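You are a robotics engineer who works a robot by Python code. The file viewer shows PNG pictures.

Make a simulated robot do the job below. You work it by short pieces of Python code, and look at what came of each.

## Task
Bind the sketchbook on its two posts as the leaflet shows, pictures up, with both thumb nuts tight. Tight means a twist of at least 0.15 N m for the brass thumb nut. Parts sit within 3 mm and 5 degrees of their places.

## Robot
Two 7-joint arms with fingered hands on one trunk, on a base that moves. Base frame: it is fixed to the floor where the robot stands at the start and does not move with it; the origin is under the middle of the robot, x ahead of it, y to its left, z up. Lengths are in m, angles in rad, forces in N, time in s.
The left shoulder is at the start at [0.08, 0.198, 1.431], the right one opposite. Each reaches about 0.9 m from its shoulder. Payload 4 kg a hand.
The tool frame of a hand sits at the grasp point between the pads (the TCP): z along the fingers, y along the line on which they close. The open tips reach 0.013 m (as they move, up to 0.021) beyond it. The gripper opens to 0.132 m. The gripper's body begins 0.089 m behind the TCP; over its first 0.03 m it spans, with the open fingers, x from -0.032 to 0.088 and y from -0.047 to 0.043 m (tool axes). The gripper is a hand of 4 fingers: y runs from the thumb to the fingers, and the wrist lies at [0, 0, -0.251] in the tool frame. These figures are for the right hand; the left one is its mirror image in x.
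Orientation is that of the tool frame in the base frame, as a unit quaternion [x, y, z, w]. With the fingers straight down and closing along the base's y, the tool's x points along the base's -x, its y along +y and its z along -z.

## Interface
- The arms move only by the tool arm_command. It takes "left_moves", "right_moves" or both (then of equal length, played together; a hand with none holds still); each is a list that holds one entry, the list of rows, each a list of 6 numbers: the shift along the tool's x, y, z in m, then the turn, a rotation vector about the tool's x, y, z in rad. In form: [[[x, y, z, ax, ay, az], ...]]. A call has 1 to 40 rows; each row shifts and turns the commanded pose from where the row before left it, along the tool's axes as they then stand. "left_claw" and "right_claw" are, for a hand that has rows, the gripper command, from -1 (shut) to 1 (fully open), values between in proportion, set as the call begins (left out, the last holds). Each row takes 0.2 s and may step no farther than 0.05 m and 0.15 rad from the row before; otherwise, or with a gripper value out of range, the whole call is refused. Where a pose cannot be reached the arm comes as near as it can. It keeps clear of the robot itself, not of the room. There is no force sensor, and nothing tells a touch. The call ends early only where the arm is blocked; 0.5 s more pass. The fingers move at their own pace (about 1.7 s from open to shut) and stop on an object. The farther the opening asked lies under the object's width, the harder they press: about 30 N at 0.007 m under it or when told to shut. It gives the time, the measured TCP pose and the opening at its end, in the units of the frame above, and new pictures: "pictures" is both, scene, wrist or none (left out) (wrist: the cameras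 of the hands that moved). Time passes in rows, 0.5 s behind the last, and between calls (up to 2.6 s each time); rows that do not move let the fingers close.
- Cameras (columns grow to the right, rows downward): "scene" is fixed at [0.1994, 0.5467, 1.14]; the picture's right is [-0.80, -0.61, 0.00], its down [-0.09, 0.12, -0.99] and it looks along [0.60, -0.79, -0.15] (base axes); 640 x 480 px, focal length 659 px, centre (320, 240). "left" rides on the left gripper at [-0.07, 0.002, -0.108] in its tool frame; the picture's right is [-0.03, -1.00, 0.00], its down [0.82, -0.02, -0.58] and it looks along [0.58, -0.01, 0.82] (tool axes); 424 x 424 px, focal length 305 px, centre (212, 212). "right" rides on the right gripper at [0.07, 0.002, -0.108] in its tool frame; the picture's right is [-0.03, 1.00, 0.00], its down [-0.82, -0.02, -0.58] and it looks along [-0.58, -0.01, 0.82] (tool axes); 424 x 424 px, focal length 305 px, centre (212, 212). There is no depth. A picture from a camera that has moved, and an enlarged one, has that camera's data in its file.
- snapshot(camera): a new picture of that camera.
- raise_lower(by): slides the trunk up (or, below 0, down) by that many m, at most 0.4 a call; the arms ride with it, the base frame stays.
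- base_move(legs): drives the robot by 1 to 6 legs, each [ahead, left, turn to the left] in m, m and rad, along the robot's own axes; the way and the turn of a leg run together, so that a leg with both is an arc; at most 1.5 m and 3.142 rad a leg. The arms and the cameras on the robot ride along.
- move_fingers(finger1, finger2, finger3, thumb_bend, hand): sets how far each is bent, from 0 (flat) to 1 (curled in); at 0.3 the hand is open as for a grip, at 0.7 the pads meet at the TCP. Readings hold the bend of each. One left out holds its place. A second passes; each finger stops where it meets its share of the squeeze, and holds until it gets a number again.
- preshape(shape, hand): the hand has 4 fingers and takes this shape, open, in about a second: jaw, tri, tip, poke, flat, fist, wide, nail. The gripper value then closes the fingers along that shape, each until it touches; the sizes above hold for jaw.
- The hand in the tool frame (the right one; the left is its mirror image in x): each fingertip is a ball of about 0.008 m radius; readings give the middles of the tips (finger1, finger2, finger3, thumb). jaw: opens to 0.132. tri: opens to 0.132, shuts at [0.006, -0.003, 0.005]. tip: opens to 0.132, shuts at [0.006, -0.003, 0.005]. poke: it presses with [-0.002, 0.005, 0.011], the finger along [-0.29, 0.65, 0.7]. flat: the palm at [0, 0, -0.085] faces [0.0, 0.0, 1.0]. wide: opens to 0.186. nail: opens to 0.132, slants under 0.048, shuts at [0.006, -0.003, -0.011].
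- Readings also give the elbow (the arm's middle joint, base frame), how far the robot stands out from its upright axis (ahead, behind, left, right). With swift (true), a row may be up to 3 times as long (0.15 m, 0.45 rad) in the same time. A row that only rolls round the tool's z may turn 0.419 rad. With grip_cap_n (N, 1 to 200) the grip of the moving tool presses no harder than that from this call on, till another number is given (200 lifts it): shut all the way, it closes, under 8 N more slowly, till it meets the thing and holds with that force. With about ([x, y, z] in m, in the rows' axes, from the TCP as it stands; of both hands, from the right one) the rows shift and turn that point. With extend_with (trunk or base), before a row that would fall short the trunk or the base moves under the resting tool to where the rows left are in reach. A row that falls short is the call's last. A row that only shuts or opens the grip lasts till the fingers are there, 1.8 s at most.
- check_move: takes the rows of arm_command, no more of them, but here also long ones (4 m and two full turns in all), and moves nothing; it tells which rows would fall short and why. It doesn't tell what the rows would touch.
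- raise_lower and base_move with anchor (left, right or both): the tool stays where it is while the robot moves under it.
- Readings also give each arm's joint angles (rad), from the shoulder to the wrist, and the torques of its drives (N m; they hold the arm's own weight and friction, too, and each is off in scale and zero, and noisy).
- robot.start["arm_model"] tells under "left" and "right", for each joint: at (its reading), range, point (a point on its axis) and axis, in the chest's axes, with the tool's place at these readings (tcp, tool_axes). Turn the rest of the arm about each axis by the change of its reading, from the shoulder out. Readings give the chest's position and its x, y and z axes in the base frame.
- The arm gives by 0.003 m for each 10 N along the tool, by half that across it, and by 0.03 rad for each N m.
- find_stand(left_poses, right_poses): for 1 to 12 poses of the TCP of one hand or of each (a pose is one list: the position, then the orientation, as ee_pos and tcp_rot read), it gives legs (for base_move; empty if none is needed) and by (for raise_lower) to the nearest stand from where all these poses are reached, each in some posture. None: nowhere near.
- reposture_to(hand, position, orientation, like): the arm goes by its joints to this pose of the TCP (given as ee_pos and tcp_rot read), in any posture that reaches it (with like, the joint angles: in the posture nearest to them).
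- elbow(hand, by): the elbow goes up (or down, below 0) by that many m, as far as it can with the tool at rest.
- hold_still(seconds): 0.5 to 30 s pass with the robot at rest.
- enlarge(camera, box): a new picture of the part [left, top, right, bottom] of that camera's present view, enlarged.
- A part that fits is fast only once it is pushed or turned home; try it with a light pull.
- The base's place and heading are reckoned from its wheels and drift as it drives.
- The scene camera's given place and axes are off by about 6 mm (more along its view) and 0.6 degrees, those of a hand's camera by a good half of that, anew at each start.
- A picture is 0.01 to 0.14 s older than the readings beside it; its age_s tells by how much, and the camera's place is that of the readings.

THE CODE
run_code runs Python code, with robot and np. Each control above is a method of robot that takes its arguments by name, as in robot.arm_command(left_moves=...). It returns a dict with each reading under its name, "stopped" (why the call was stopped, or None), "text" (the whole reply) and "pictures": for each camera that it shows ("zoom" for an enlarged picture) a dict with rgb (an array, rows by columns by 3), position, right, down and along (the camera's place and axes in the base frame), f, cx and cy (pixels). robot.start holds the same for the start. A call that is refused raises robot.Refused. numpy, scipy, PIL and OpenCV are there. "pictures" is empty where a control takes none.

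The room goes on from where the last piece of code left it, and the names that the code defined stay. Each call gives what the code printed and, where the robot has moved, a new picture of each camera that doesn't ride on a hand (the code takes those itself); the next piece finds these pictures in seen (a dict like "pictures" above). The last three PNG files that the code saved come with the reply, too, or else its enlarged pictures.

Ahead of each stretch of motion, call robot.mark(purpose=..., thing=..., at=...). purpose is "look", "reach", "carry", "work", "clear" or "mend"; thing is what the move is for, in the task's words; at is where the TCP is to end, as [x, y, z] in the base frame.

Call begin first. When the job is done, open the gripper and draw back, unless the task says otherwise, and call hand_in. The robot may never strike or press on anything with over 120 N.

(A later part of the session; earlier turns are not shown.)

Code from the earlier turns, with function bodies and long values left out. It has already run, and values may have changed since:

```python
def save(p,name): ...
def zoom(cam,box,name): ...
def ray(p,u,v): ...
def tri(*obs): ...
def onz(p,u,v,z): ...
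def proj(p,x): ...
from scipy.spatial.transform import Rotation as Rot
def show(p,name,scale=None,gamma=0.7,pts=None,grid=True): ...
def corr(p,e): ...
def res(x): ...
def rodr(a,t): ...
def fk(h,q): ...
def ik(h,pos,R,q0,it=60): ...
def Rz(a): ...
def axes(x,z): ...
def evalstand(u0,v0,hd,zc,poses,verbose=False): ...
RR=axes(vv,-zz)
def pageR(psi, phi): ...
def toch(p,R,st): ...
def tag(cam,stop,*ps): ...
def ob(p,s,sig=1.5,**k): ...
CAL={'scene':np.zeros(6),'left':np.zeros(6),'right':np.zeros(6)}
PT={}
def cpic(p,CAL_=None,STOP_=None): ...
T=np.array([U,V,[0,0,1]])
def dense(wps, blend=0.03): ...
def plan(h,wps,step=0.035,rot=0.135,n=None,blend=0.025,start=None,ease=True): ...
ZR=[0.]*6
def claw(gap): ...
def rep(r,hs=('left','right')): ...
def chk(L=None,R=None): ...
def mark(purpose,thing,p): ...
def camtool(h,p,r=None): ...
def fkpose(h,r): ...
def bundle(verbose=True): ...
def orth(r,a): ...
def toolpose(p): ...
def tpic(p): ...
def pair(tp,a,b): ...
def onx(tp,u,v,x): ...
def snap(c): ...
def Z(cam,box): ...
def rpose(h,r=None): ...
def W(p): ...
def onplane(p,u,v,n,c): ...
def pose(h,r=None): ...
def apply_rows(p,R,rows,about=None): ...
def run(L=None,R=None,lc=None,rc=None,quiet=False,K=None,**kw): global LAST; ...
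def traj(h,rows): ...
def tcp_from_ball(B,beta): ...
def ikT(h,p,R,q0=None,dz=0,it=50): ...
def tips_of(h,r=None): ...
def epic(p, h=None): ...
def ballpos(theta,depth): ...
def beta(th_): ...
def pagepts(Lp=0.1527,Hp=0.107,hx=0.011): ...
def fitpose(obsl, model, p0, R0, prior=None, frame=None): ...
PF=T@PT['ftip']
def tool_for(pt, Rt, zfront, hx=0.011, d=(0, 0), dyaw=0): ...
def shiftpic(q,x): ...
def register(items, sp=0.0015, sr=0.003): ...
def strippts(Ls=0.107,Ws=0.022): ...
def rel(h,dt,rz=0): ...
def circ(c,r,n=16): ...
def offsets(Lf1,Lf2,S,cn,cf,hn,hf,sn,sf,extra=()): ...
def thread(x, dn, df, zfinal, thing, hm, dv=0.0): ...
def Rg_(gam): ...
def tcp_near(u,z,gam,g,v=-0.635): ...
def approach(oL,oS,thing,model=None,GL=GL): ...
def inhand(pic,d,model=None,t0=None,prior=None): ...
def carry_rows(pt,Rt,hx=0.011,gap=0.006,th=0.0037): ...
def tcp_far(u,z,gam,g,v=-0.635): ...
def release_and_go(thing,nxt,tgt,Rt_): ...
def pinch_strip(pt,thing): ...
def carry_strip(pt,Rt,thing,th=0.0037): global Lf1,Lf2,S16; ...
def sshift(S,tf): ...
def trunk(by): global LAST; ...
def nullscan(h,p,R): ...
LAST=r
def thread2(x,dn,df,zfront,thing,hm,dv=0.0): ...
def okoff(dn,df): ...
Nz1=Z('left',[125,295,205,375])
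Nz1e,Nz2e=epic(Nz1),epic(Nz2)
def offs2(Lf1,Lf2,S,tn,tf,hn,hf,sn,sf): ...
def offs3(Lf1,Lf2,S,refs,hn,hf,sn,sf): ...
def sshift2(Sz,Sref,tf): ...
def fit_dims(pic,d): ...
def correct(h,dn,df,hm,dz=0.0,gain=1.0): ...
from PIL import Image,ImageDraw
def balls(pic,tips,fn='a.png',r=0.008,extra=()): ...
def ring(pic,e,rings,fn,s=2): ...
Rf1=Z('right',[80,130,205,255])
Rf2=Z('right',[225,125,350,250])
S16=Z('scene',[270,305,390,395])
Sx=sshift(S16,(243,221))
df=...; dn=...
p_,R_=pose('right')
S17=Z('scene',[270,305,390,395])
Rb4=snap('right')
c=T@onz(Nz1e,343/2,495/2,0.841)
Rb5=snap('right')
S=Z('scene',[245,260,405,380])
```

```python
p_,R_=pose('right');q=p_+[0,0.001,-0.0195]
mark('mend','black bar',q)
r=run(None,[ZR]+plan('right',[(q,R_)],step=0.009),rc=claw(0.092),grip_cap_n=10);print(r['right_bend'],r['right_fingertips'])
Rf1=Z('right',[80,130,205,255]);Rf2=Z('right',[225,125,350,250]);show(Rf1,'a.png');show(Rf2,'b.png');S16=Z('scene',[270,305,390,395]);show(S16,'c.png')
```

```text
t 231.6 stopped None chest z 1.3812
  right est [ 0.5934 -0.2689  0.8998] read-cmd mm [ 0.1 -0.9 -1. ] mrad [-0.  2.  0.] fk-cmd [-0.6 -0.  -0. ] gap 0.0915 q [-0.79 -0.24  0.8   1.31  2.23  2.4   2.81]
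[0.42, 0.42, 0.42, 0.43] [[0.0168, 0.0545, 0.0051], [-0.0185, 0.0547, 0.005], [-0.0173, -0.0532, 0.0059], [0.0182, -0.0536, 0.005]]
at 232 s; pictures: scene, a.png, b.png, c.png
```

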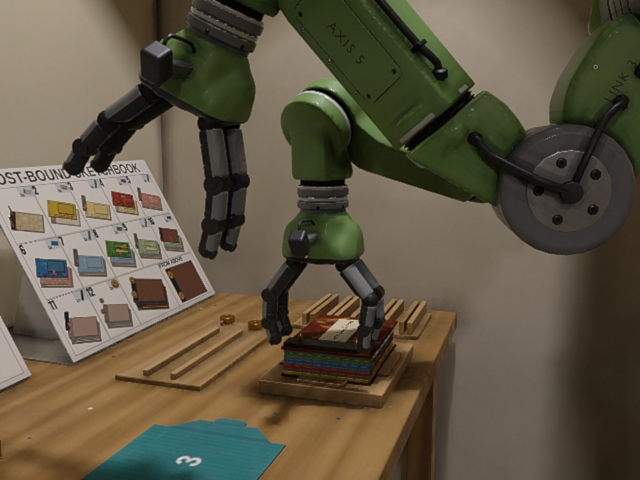

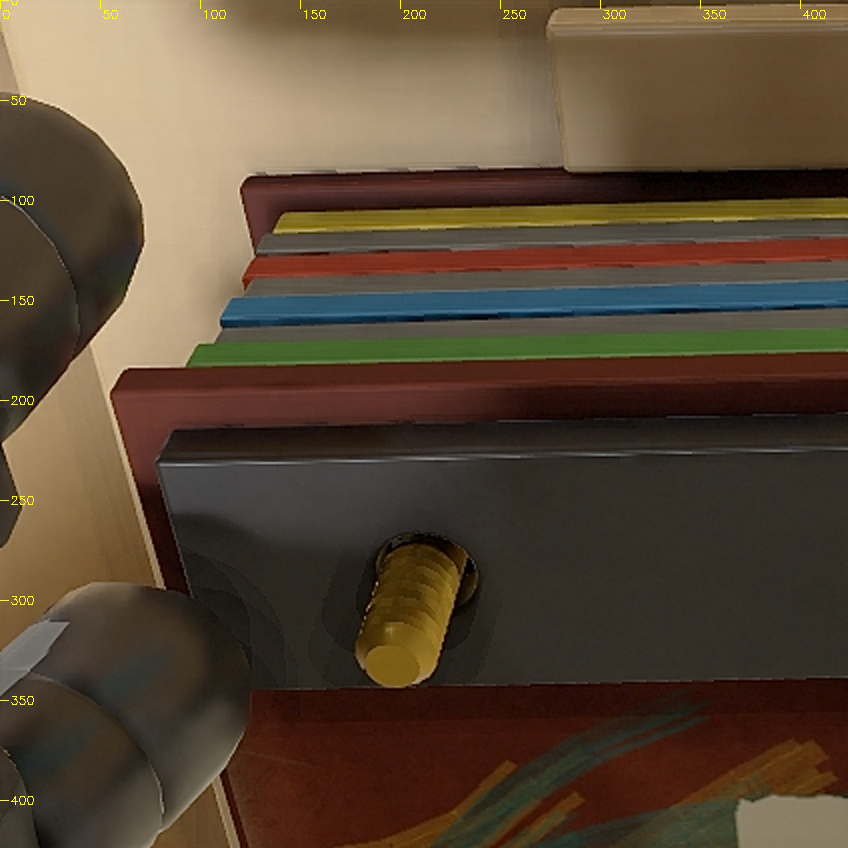

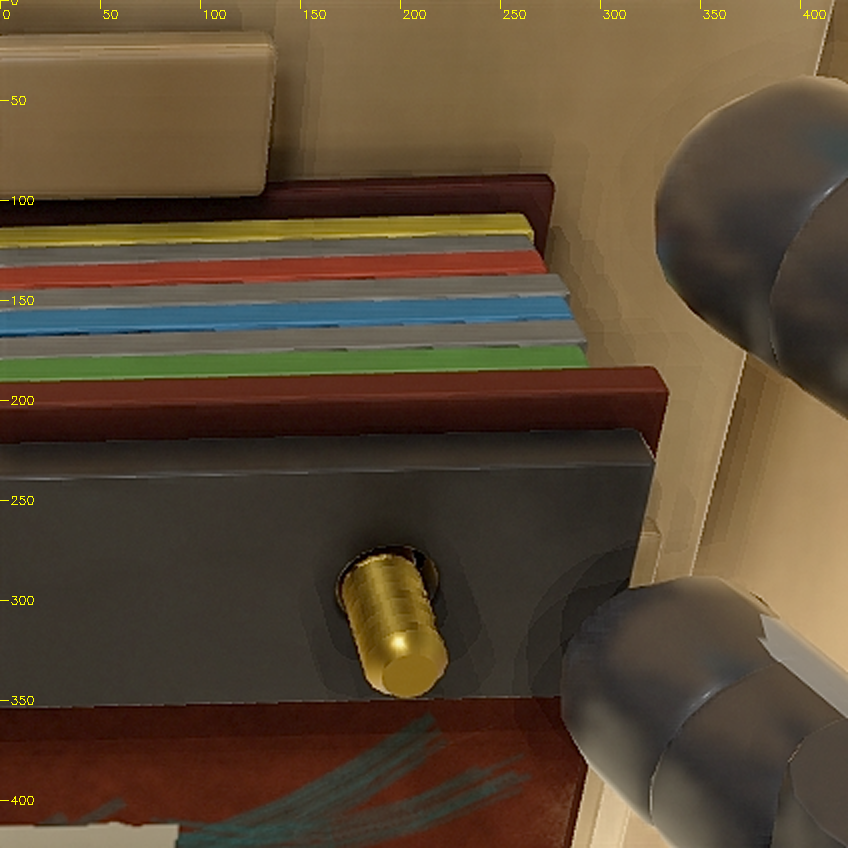

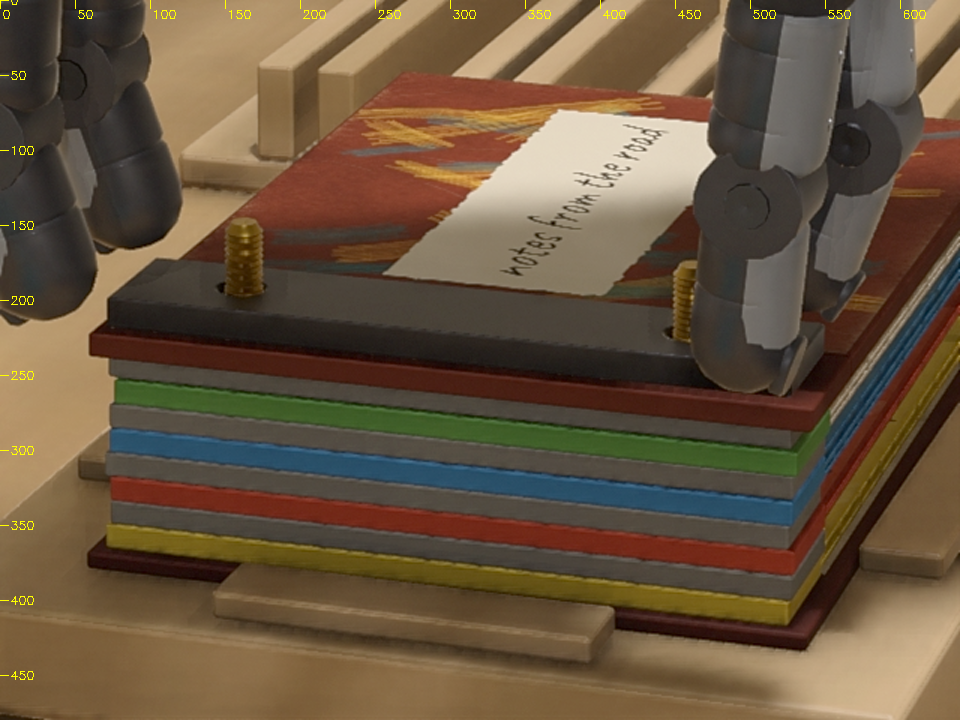

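```python
e1,e2=epic(Rf1),epic(Rf2)
xr=register([(e1,2,PT['ntip'],(392,665)),(e2,2,PT['ftip'],(407,675)),(e1,2,PT['cNL'],(240,188)),(e2,2,PT['cFL'],(554,188))],sp=0.004,sr=0.005)
e1,e2=shiftpic(e1,xr),shiftpic(e2,xr)
Sx=cpic(sshift(S16,(244,221)))
a=tri((e2,656/2,463/2),(Sx,108/1.5,298/1.5));print('bar far corner',T@a[0],a[1])
ZB=0.8812
PT['bN']=onz(e1,158/2,464/2,ZB);PT['bF']=onz(e2,656/2,463/2,ZB);PT['tN']=onz(e1,111/2,397/2,0.8762);PT['tF']=onz(e2,668/2,390/2,0.8762)
print({k:T@PT[k] for k in ('bN','bF','tN','tF')})
NN=np.array([0.7725,-0.4788,0.841]);HN=np.array([NN[0]+0.002,NN[1]-0.018,0.885])
p_,R_=pose('right')
rows=plan('right',[(p_+[0.003,-0.003,0.03],R_),(HN+[-0.035,0.04,0.04],RR),(HN,RR)],step=0.035,blend=0.02)
c=chk(None,rows)
if 'every row is in reach' in c['text']:
    mark('reach','first brass thumb nut',[HN[0],HN[1],0.8425]);r=run(None,rows)
    Rn1=Z('right',[162,70,262,170]);show(Rn1,'a.png');Rn0=snap('right');show(Rn0,'b.png')
```

```text
reg shift mm [ 0.5 -3.5 -1.5] mrad [-2.4  0.2 -5.7] res [-0.  -0.8  0.9  0.3 -0.2 -0.3 -0.9  0.9]
scene shift px [4.465  1.4491]
bar far corner [ 0.6482 -0.2793  0.8812] [0.0002, 0.0002]
{'bN': array([ 0.5401, -0.2792,  0.8812]), 'bF': array([ 0.6483, -0.2793,  0.8812]), 'tN': array([ 0.5358, -0.2764,  0.8762]), 'tF': array([ 0.6501, -0.2761,  0.8762])}
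every row is in reach
right fingertips at the last pose, as now bent (base frame): [[0.938, -0.187, 0.879], [0.95, -0.221, 0.879], [0.848, -0.256, 0.879], [0.836, -0.222, 0.879]]
t 234.3 stopped None chest z 1.3799
  right est [ 0.7742 -0.497   0.885 ] read-cmd mm [-1.2 -0.6  0.1] mrad [-1.  4.  4.] fk-cmd [-2.7  0.1  0.6] gap 0.0915 q [-0.17  0.26  0.56  0.9   2.41  2.13  2.37]
at 234 s; pictures: scene, a.png, b.png
```

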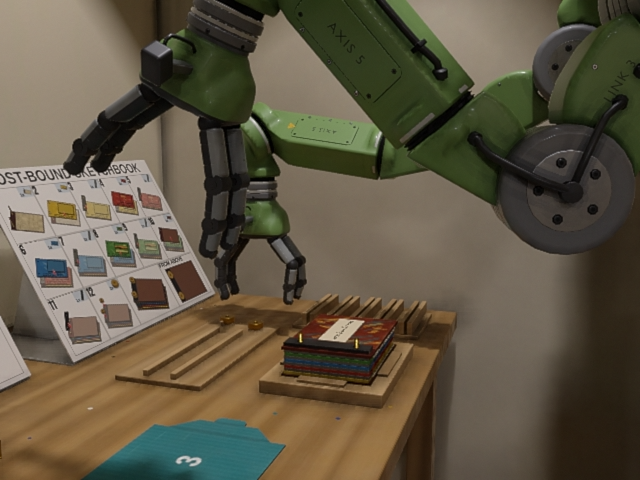

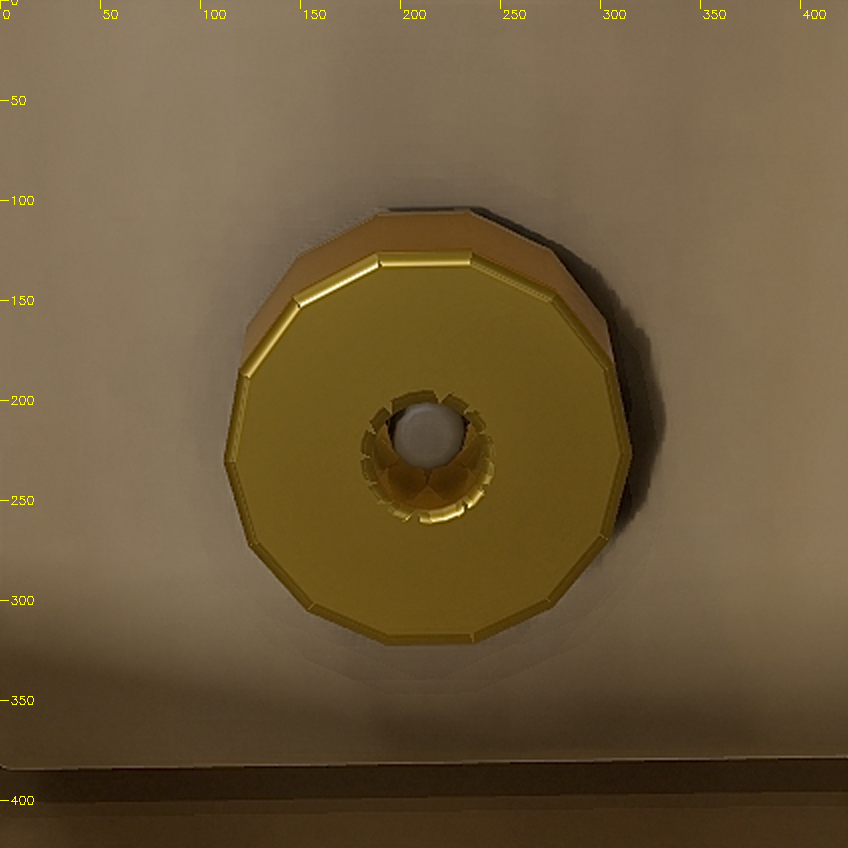

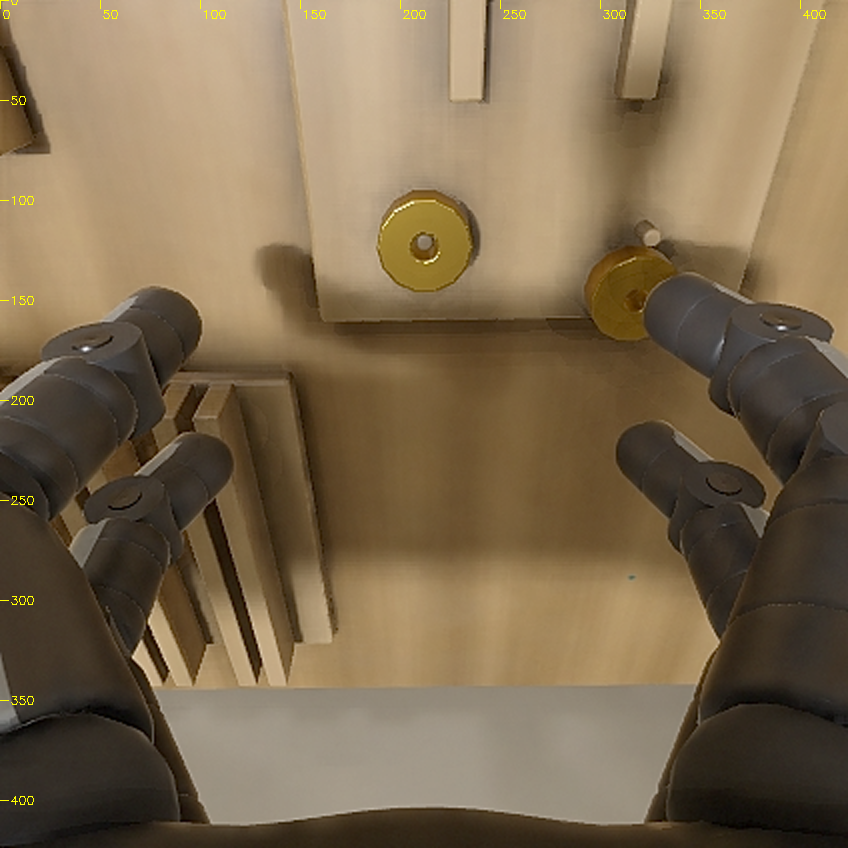

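```python
e=epic(Rn1);c=T@onz(e,428/2,457/2,0.841);a=T@onz(e,224/2,461/2,0.841);b=T@onz(e,632/2,452/2,0.841)
p_,R_=pose('right');print(c,np.linalg.norm(a-b),R_.T@(c-p_))
print('left cam diameter',np.linalg.norm(onz(Nz1e,130/2,493/2,0.841)-onz(Nz1e,556/2,497/2,0.841)))
Zb=[Z('right',b_) for b_ in ([50,130,120,200],[310,122,380,192],[65,200,135,270],[292,195,362,265])]
def mont(Zs,fn):
    im=Image.new('RGB',(848,848))
    for i,z in enumerate(Zs): im.paste(Image.fromarray(z['rgb']),((i%2)*424,(i//2)*424))
    im.save(fn)
tips=[[0.018,-0.0538,0.0051],[0.018,0.0538,0.0051],[-0.018,-0.0538,0.0051],[-0.018,0.0538,0.0051]]
im=Image.new('RGB',(848,848))
for i,(z,t) in enumerate(zip(Zb,tips)):
    balls(z,[t],'t.png');im.paste(Image.open('t.png').resize((424,424)),((i%2)*424,(i//2)*424))
im.save('a.png');print(LAST['right_fingertips'])
```

```text
[ 0.776  -0.4765  0.841 ] 0.02479927172556372 [0.0204 0.0019 0.044 ]
left cam diameter 0.024959422336129227
[[0.0168, 0.0545, 0.0051], [-0.0185, 0.0547, 0.005], [-0.0173, -0.0532, 0.0059], [0.0182, -0.0536, 0.005]]
at 234 s; pictures: t.png, a.png
```

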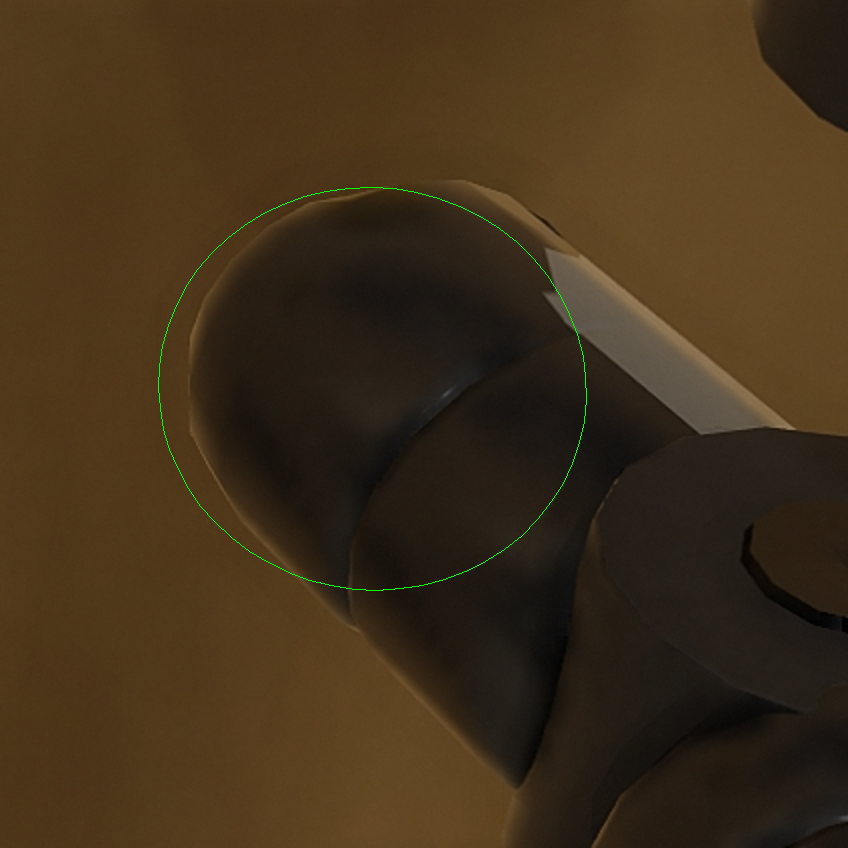

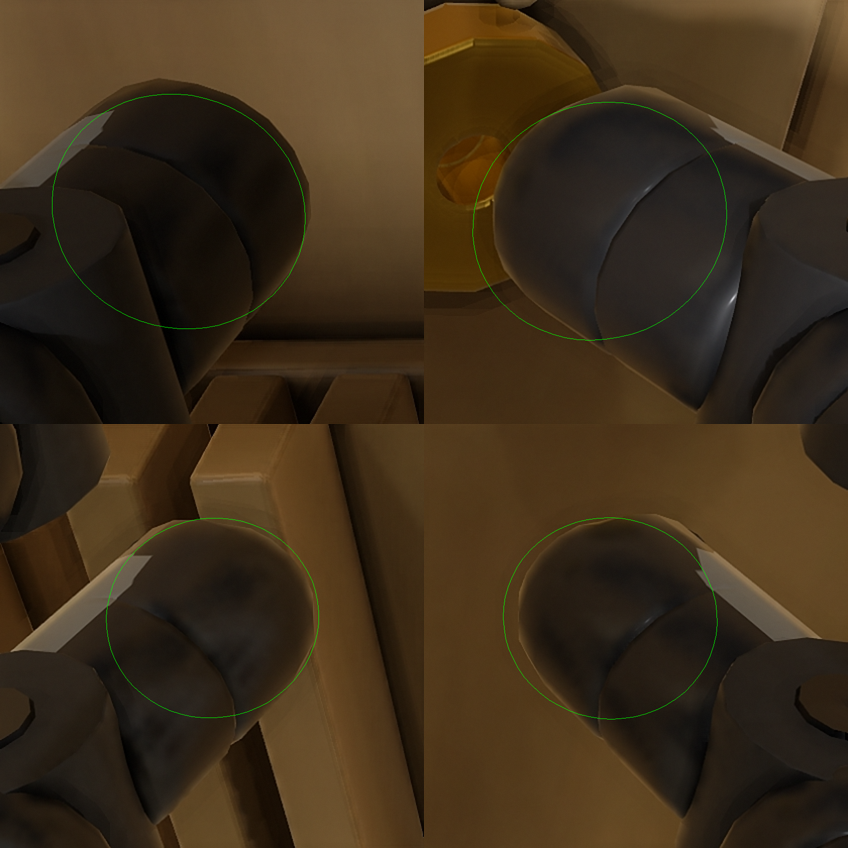

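```python
CAL_old=CAL['right'].copy();CAL['right']=CAL_old+np.array([-0.0006,0,0.0017,0,0,0])
def nutfit(pic,c,l,r,D=0.0249,s=2):
    tp=tpic(pic)
    def at(z):
        P=[]
        for uv in (c,l,r):
            o,d=ray(tp,uv[0]/s,uv[1]/s);P.append(o+d*(z-o[2])/d[2])
        return P
    P=at(0.0);d0=np.linalg.norm(P[1]-P[2]);z=tp['position'][2]+(0-tp['position'][2])*D/d0
    P=at(z);print('nut top in tool',P[0].round(4),'mid of rim',((P[1]+P[2])/2).round(4));return P[0]
n0=nutfit(Rn1,(428,457),(224,461),(632,452))
p_,R_=pose('right');print(p_+R_@n0)
e=epic(Rn1);print(T@onz(e,428/2,457/2,0.841),np.linalg.norm(onz(e,224/2,461/2,0.841)-onz(e,632/2,452/2,0.841)))
# hand height from the scene camera
S=Z('scene',[205,270,315,352]);show(S,'c.png')
cS=cpic(S);print([ (proj(cS,T.T@(p_+R_@np.array(t)))*1.5).round(0) for t in tips], proj(cS,T.T@NN)*1.5, cS['f']*1.5/np.linalg.norm(T.T@NN-cS['position'])*0.001)
ring(S,cS,[(p_+R_@np.array(t)+[0,0,dz],rr) for t in tips for dz,rr in ((0,0.008),(-0.008,0.001))]+[(NN,0.0125),(NN-[0,0,0.009],0.0125)],'c.png',1.5)
```

```text
nut top in tool [0.0192 0.0012 0.046 ] mid of rim [0.0193 0.0012 0.046 ]
[ 0.7754 -0.4777  0.839 ]
[ 0.7754 -0.477   0.841 ] 0.02457649901817981
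[array([708., 267.]), array([159., 221.]), array([778., 221.]), array([245., 178.])] [440.0098 453.7503] 5.441271059861147
at 234 s; pictures: c.png
```

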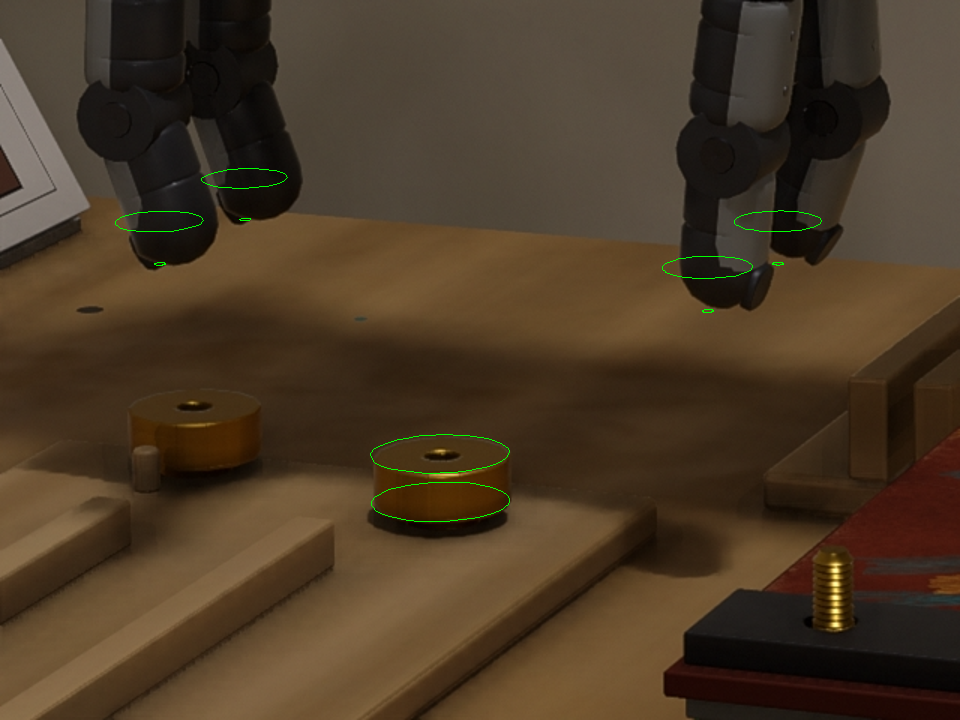

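```python
DN=0.0246
n0=nutfit(Rn1,(428,457),(224,461),(632,452),DN)
NT=np.array([0.018,0,0.0017]);d=n0-NT;d[2]=0.044-NT[2]
q,Rq=rel('right',d);print(d,q)
rows=plan('right',[(q+[0,0,0.012],Rq)],step=0.011,ease=False);rows+=plan('right',[(q,Rq)],step=0.005,start=apply_rows(*pose('right'),rows),ease=False)
mark('reach','first brass thumb nut',q)
r=run(None,rows,rc=claw(0.038));print(r['right_fingertips'])
NB=[152,105,272,225]
Rn2=Z('right',NB);show(Rn2,'a.png');S=Z('scene',[220,290,300,350]);show(S,'c.png')
```

```text
nut top in tool [0.0199 0.0012 0.0442] mid of rim [0.0199 0.0012 0.0442]
[0.0019 0.0012 0.0423] [ 0.7754 -0.4951  0.8427]
t 236.0 stopped None chest z 1.3799
  right est [ 0.7759 -0.4952  0.8429] read-cmd mm [ 1.8 -0.4  0.7] mrad [-2.  2.  3.] fk-cmd [-0.8  0.7 -0.3] gap 0.0376 q [-0.18  0.33  0.42  0.85  2.5   1.95  2.47]
[[0.0175, 0.0259, 0.0049], [-0.0182, 0.0266, 0.0047], [-0.0178, -0.0261, 0.0047], [0.0179, -0.028, 0.0052]]
at 236 s; pictures: scene, a.png, c.png
```

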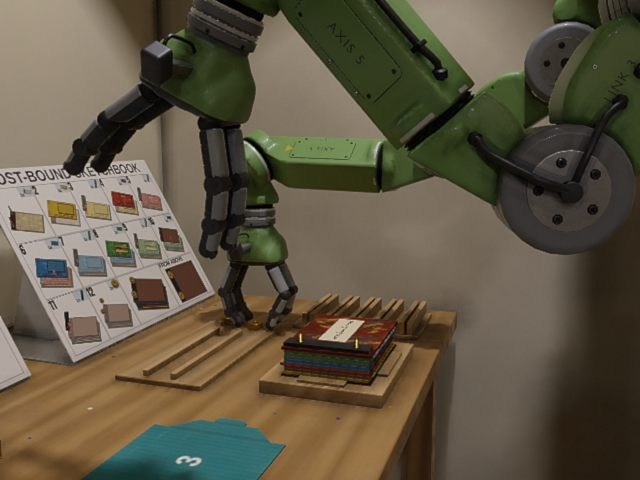

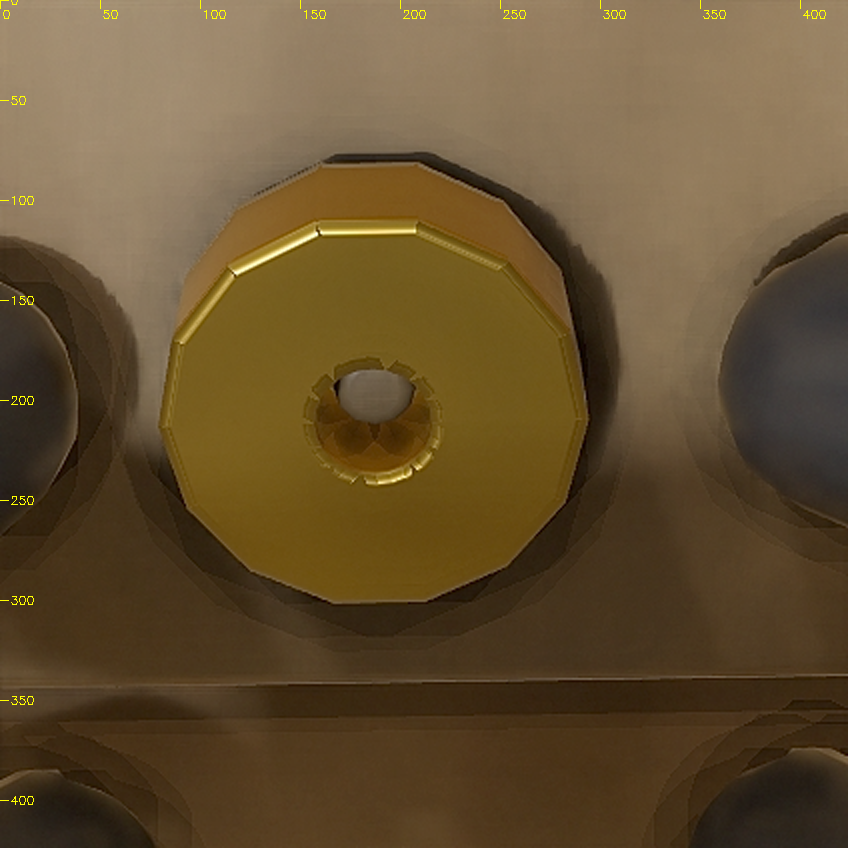

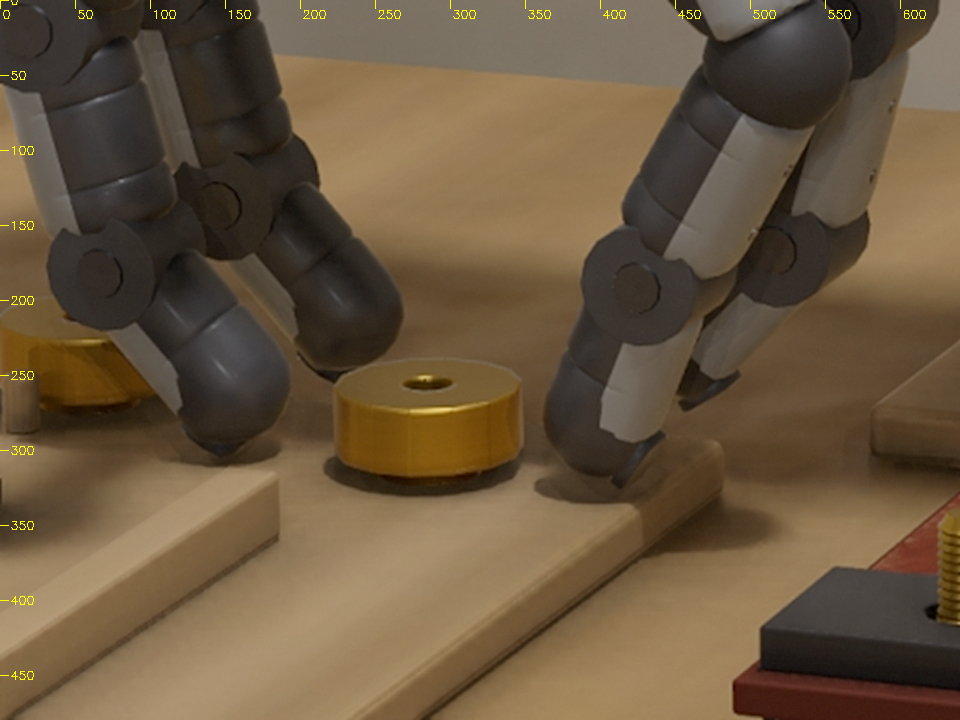

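```python
n1=nutfit(Rn2,(374,421),(159,426),(589,419),DN)
if abs(n1[0]-0.018)<0.0013 and abs(n1[1])<0.002:
    r=run(None,[ZR],rc=claw(0.012),grip_cap_n=8);print(r['right_fingertips'],r['right_bend'])
    Rn3=Z('right',NB);show(Rn3,'a.png');S=Z('scene',[220,290,300,350]);show(S,'c.png')
```

```text
nut top in tool [ 0.0178 -0.0021  0.0025] mid of rim [ 0.0177 -0.0021  0.0025]
at 236 s; pictures: none, as the robot has not moved
```

```python
r=run(None,plan('right',[rel('right',[0,-0.0014,0.0004])],ease=False),quiet=True)
r=run(None,[ZR],rc=claw(0.012),grip_cap_n=9);print(r['right_fingertips'],r['right_bend'])
Rn3=Z('right',NB);show(Rn3,'a.png');S=Z('scene',[220,290,300,350]);show(S,'c.png')
```

```text
t 237.7 stopped None chest z 1.3799
  right est [ 0.7746 -0.4954  0.8425] read-cmd mm [ 0.1 -0.4 -0.2] mrad [-1.  2.  2.] fk-cmd [-0.3  1.2 -0.2] gap 0.0203 q [-0.18  0.32  0.42  0.85  2.5   1.95  2.47]
[[0.0179, 0.0184, 0.0048], [-0.0174, 0.0118, 0.002], [-0.0183, -0.0131, 0.0029], [0.0178, -0.0177, 0.0051]] [0.64, 0.69, 0.68, 0.63]
at 238 s; pictures: scene, a.png, c.png
```

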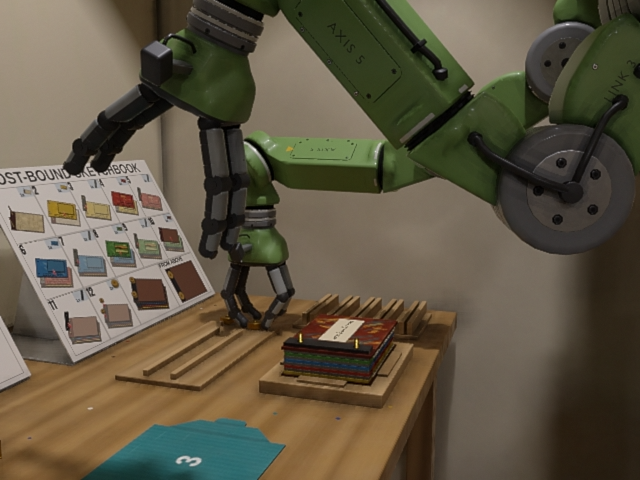

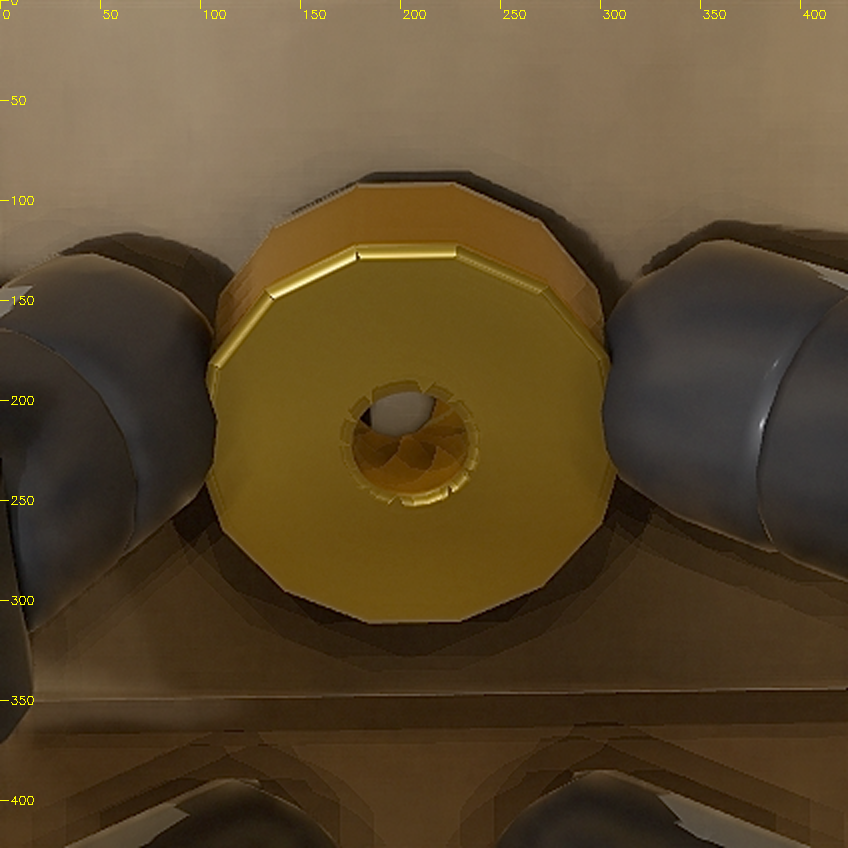

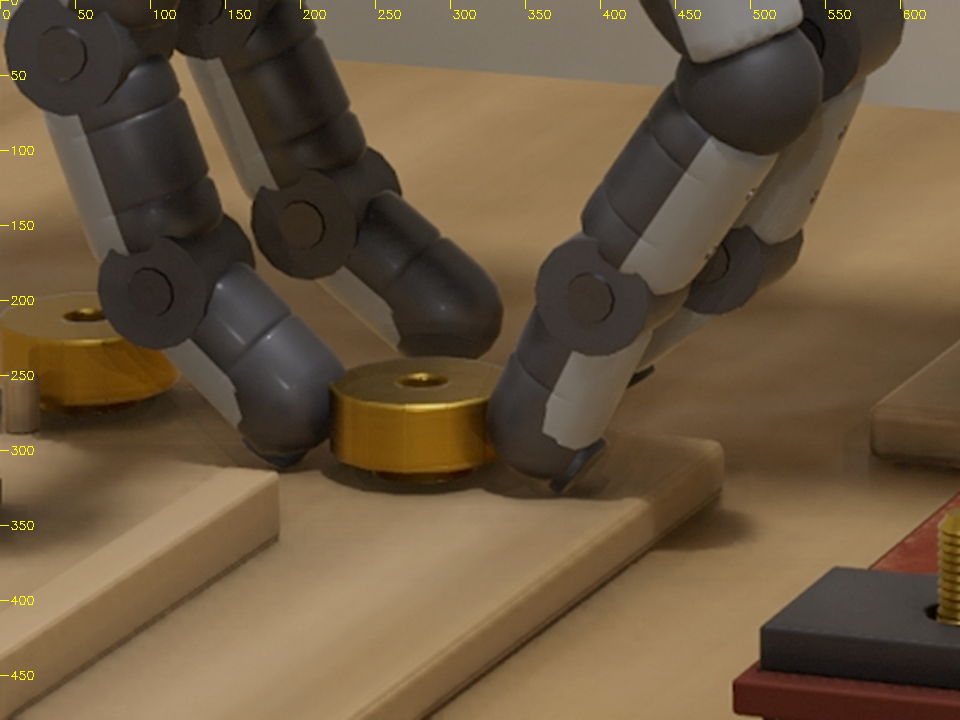

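```python
p_,R_=pose('right')
BIAS=np.array([0.0011,-0.0025,0.0])
tg=PF-BIAS+[0,0,0.004+0.0135]-RR@np.array([0.0172,0.0,0.0015])
rows=plan('right',[(p_+[0,0,0.016],R_)],step=0.008,ease=False)
rows+=plan('right',[(p_+[-0.005,0.008,0.06],RR),(tg+[0.025,-0.03,0.026],RR),(tg+[0,0,0.012],RR),(tg,RR)],step=0.03,blend=0.014,start=apply_rows(p_,R_,rows))
c=chk(None,rows);print(tg,len(rows))
if 'every row is in reach' in c['text']:
    mark('carry','first brass thumb nut',tg);r=run(None,rows);print(r['right_fingertips'])
    Rn4=Z('right',NB);show(Rn4,'a.png');Rn5=snap('right');show(Rn5,'b.png');S=Z('scene',[270,300,350,360]);show(S,'c.png')
```

```text
every row is in reach
right fingertips at the last pose, as now bent (base frame): [[0.704, -0.063, 0.905], [0.71, -0.099, 0.907], [0.686, -0.107, 0.907], [0.67, -0.074, 0.905]]
[ 0.6283 -0.3044  0.9113] 14
t 241.0 stopped None chest z 1.3807
  right est [ 0.6287 -0.3043  0.9113] read-cmd mm [1.6 0.3 0. ] mrad [ 1. -2. -3.] fk-cmd [-0.2  1.2 -1.2] gap 0.0179 q [-0.66 -0.17  0.74  1.33  2.19  2.46  2.65]
[[0.0179, 0.0184, 0.0048], [-0.0173, 0.011, 0.0034], [-0.0172, -0.0112, 0.0036], [0.0182, -0.0175, 0.0047]]
at 241 s; pictures: scene, a.png, b.png, c.png
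```

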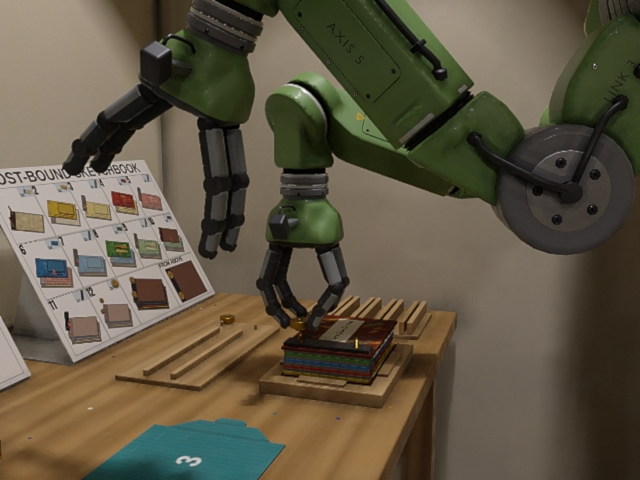

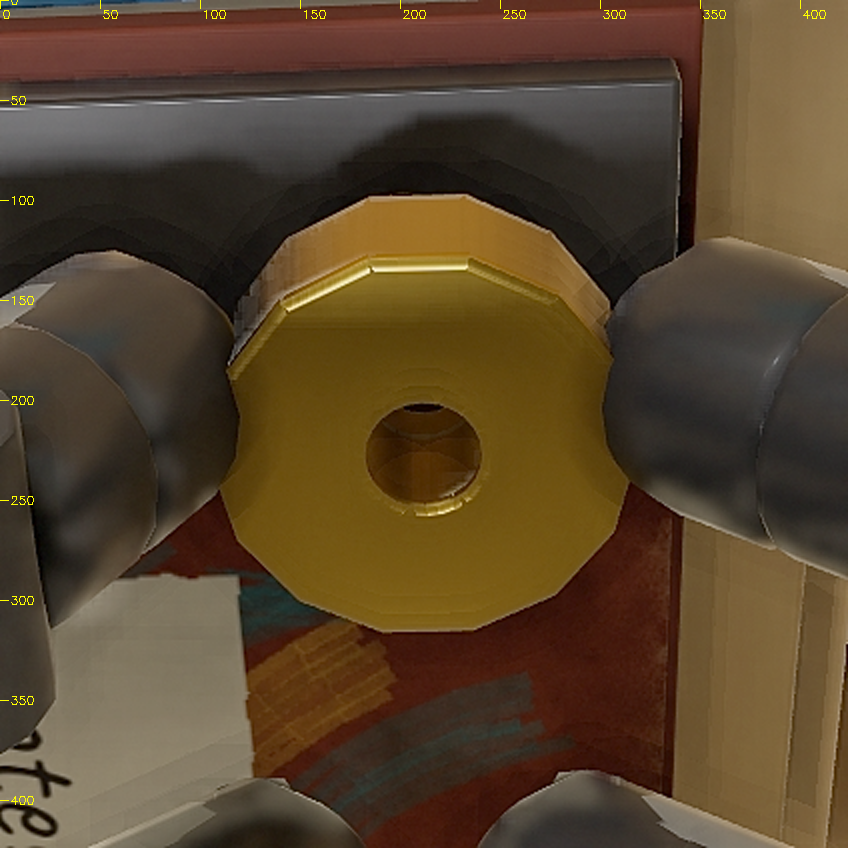

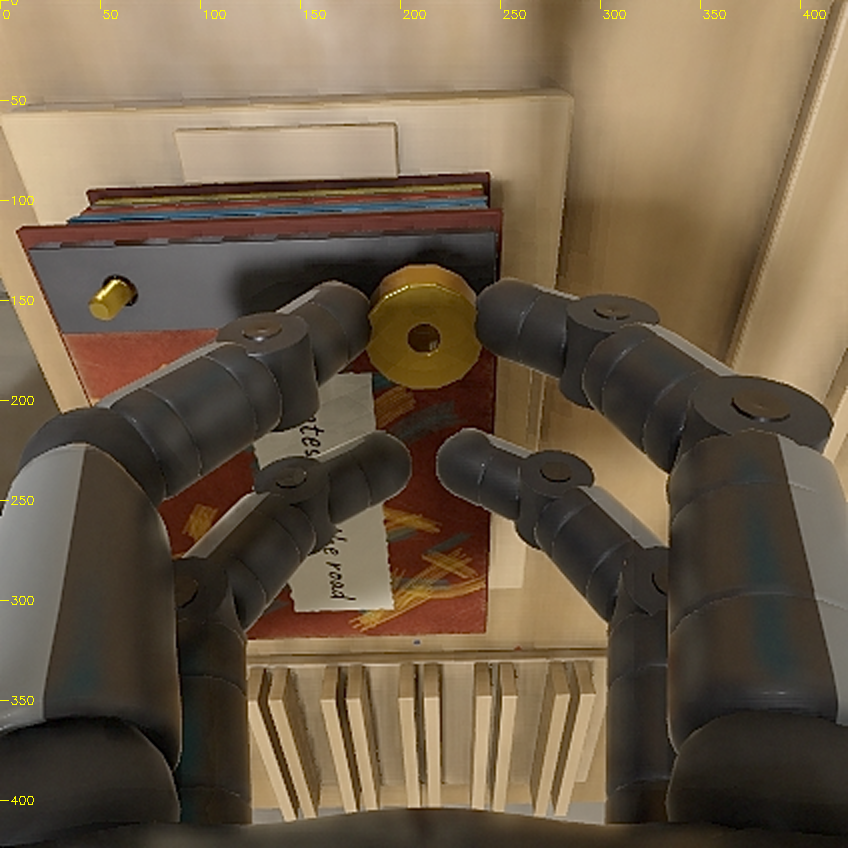

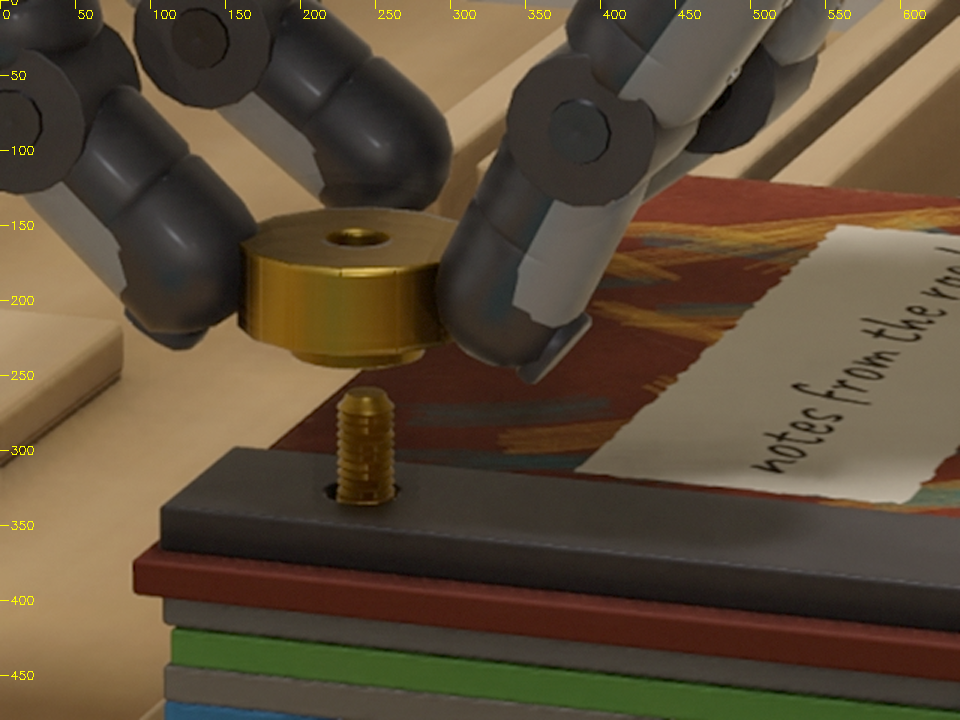

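```python
Rr1=Z('right',[0,85,100,185]);show(Rr1,'a.png');Rr2=Z('right',[190,70,270,150]);show(Rr2,'b.png')
```

```text
at 241 s; pictures: a.png, b.png
```

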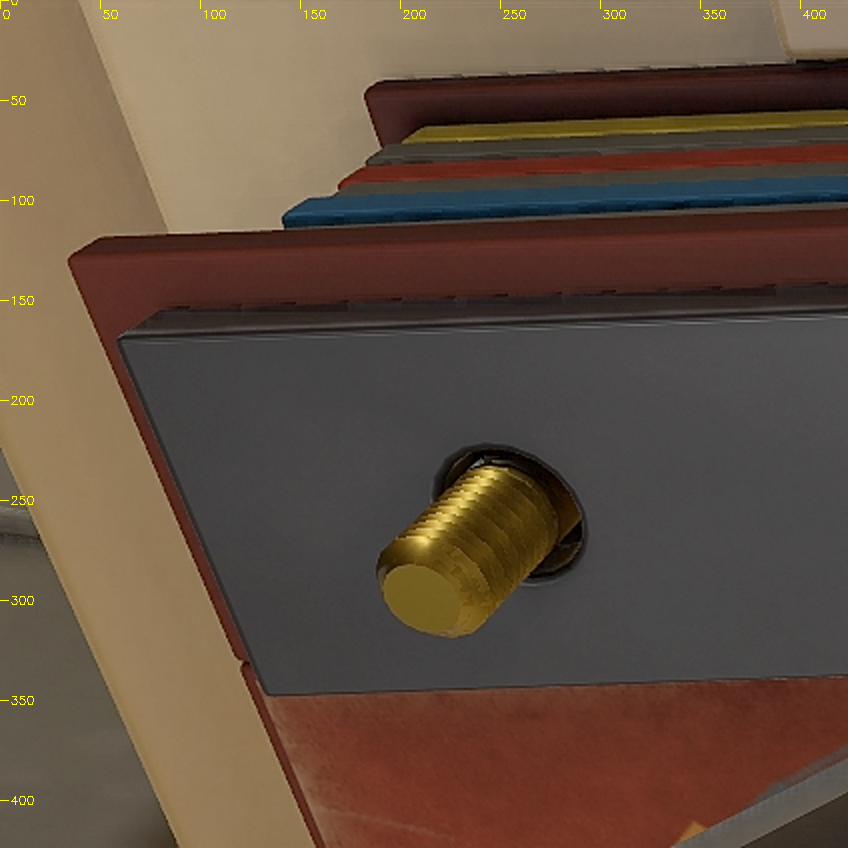

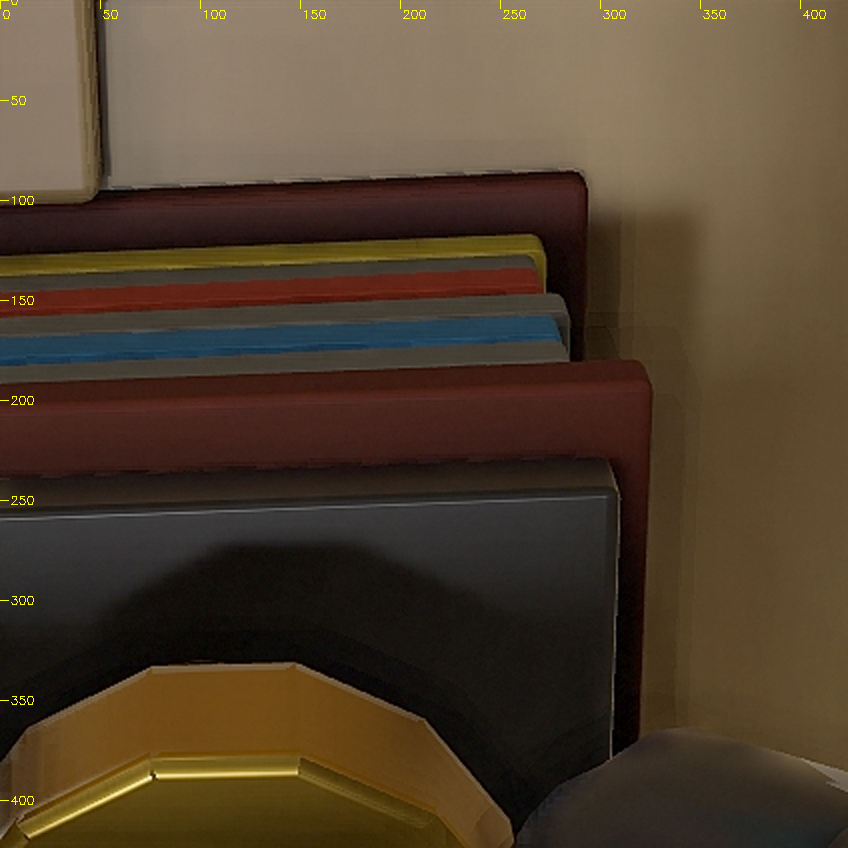

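```python
ea,eb=epic(Rr1),epic(Rr2)
xr=register([(ea,2,PT['ntip'],(421,598)),(ea,2,PT['bN'],(118,342)),(ea,2,PT['tN'],(67,260)),(ea,2,PT['cNL'],(364,93)),(eb,2,PT['bF'],(619,495)),(eb,2,PT['tF'],(652,383)),(eb,2,PT['cFL'],(588,186))],sp=0.004,sr=0.005)
en=shiftpic(epic(Rn4),xr);Sn=cpic(sshift(S,(365,394)))
def nutmodel(H=0.0125):
    R_=DN/2;a=np.pi/14
    return dict(c=[0,0,0],A=[-R_*np.sin(a),R_*np.cos(a),-0.0004],B=[R_*np.sin(a),R_*np.cos(a),-0.0004],Ab=[-R_*np.sin(a),R_*np.cos(a),-0.0087],Bb=[R_*np.sin(a),R_*np.cos(a),-0.0087],C=[-R_*np.sin(a),-R_*np.cos(a),-0.0003],D=[R_*np.sin(a),-R_*np.cos(a),-0.0003],cb=[0,0,-H])
pn,Rnn=fitpose([(en,2,dict(c=(424,452),A=(370,258),B=(468,257),Ab=(371,197),Bb=(466,195),C=(384,631),D=(478,629))),(Sn,1.5,dict(c=(358,238),cb=(358.5,347)))],nutmodel(),PF+[0,0,0.017],np.eye(3))
print('top-tip',(pn-PF)*1e3,'tilt',Rot.from_matrix(Rnn).as_rotvec(),'bottom-tip',(pn+Rnn@[0,0,-0.0125]-PF)*1e3)
p_,R_=pose('right');print('in hand',R_.T@(pn-p_-T@xr[:3]))
ring(S,Sn,[(pn,0.0123),(pn+Rnn@[0,0,-0.009],0.0123),(pn+Rnn@[0,0,-0.0125],0.0072),(PF,0.0019)],'c.png',1.5)
ring(Rn4,en,[(pn,0.0123),(pn+Rnn@[0,0,-0.009],0.0123),(pn+Rnn@[0,0,-0.0125],0.0033),(PF,0.0019)],'a.png')
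```

```text
reg shift mm [ 2.3 -2.7 -0.8] mrad [ -0.9   0.5 -11. ] res [-1.3 -2.   0.6  0.4  0.9  2.2 -0.8 -2.1  1.1 -0.3  0.3  0.4 -1.1  1.1]
scene shift px [6.0808 3.7903]
  fit res [ 0.2  1.9 -0.7 -0.6  0.6 -1.5 -0.7  1.3 -0.6  1.   0.1 -0.1 -2.  -0.4 -2.5 -2.4 -2.   3.3]
top-tip [ 1.6823 -1.5094 16.4133] tilt [ 0.0045  0.0097 -0.0122] bottom-tip [ 1.5616 -1.4521  3.914 ]
in hand [0.0158 0.     0.0018]
at 241 s; pictures: c.png, a.png
```

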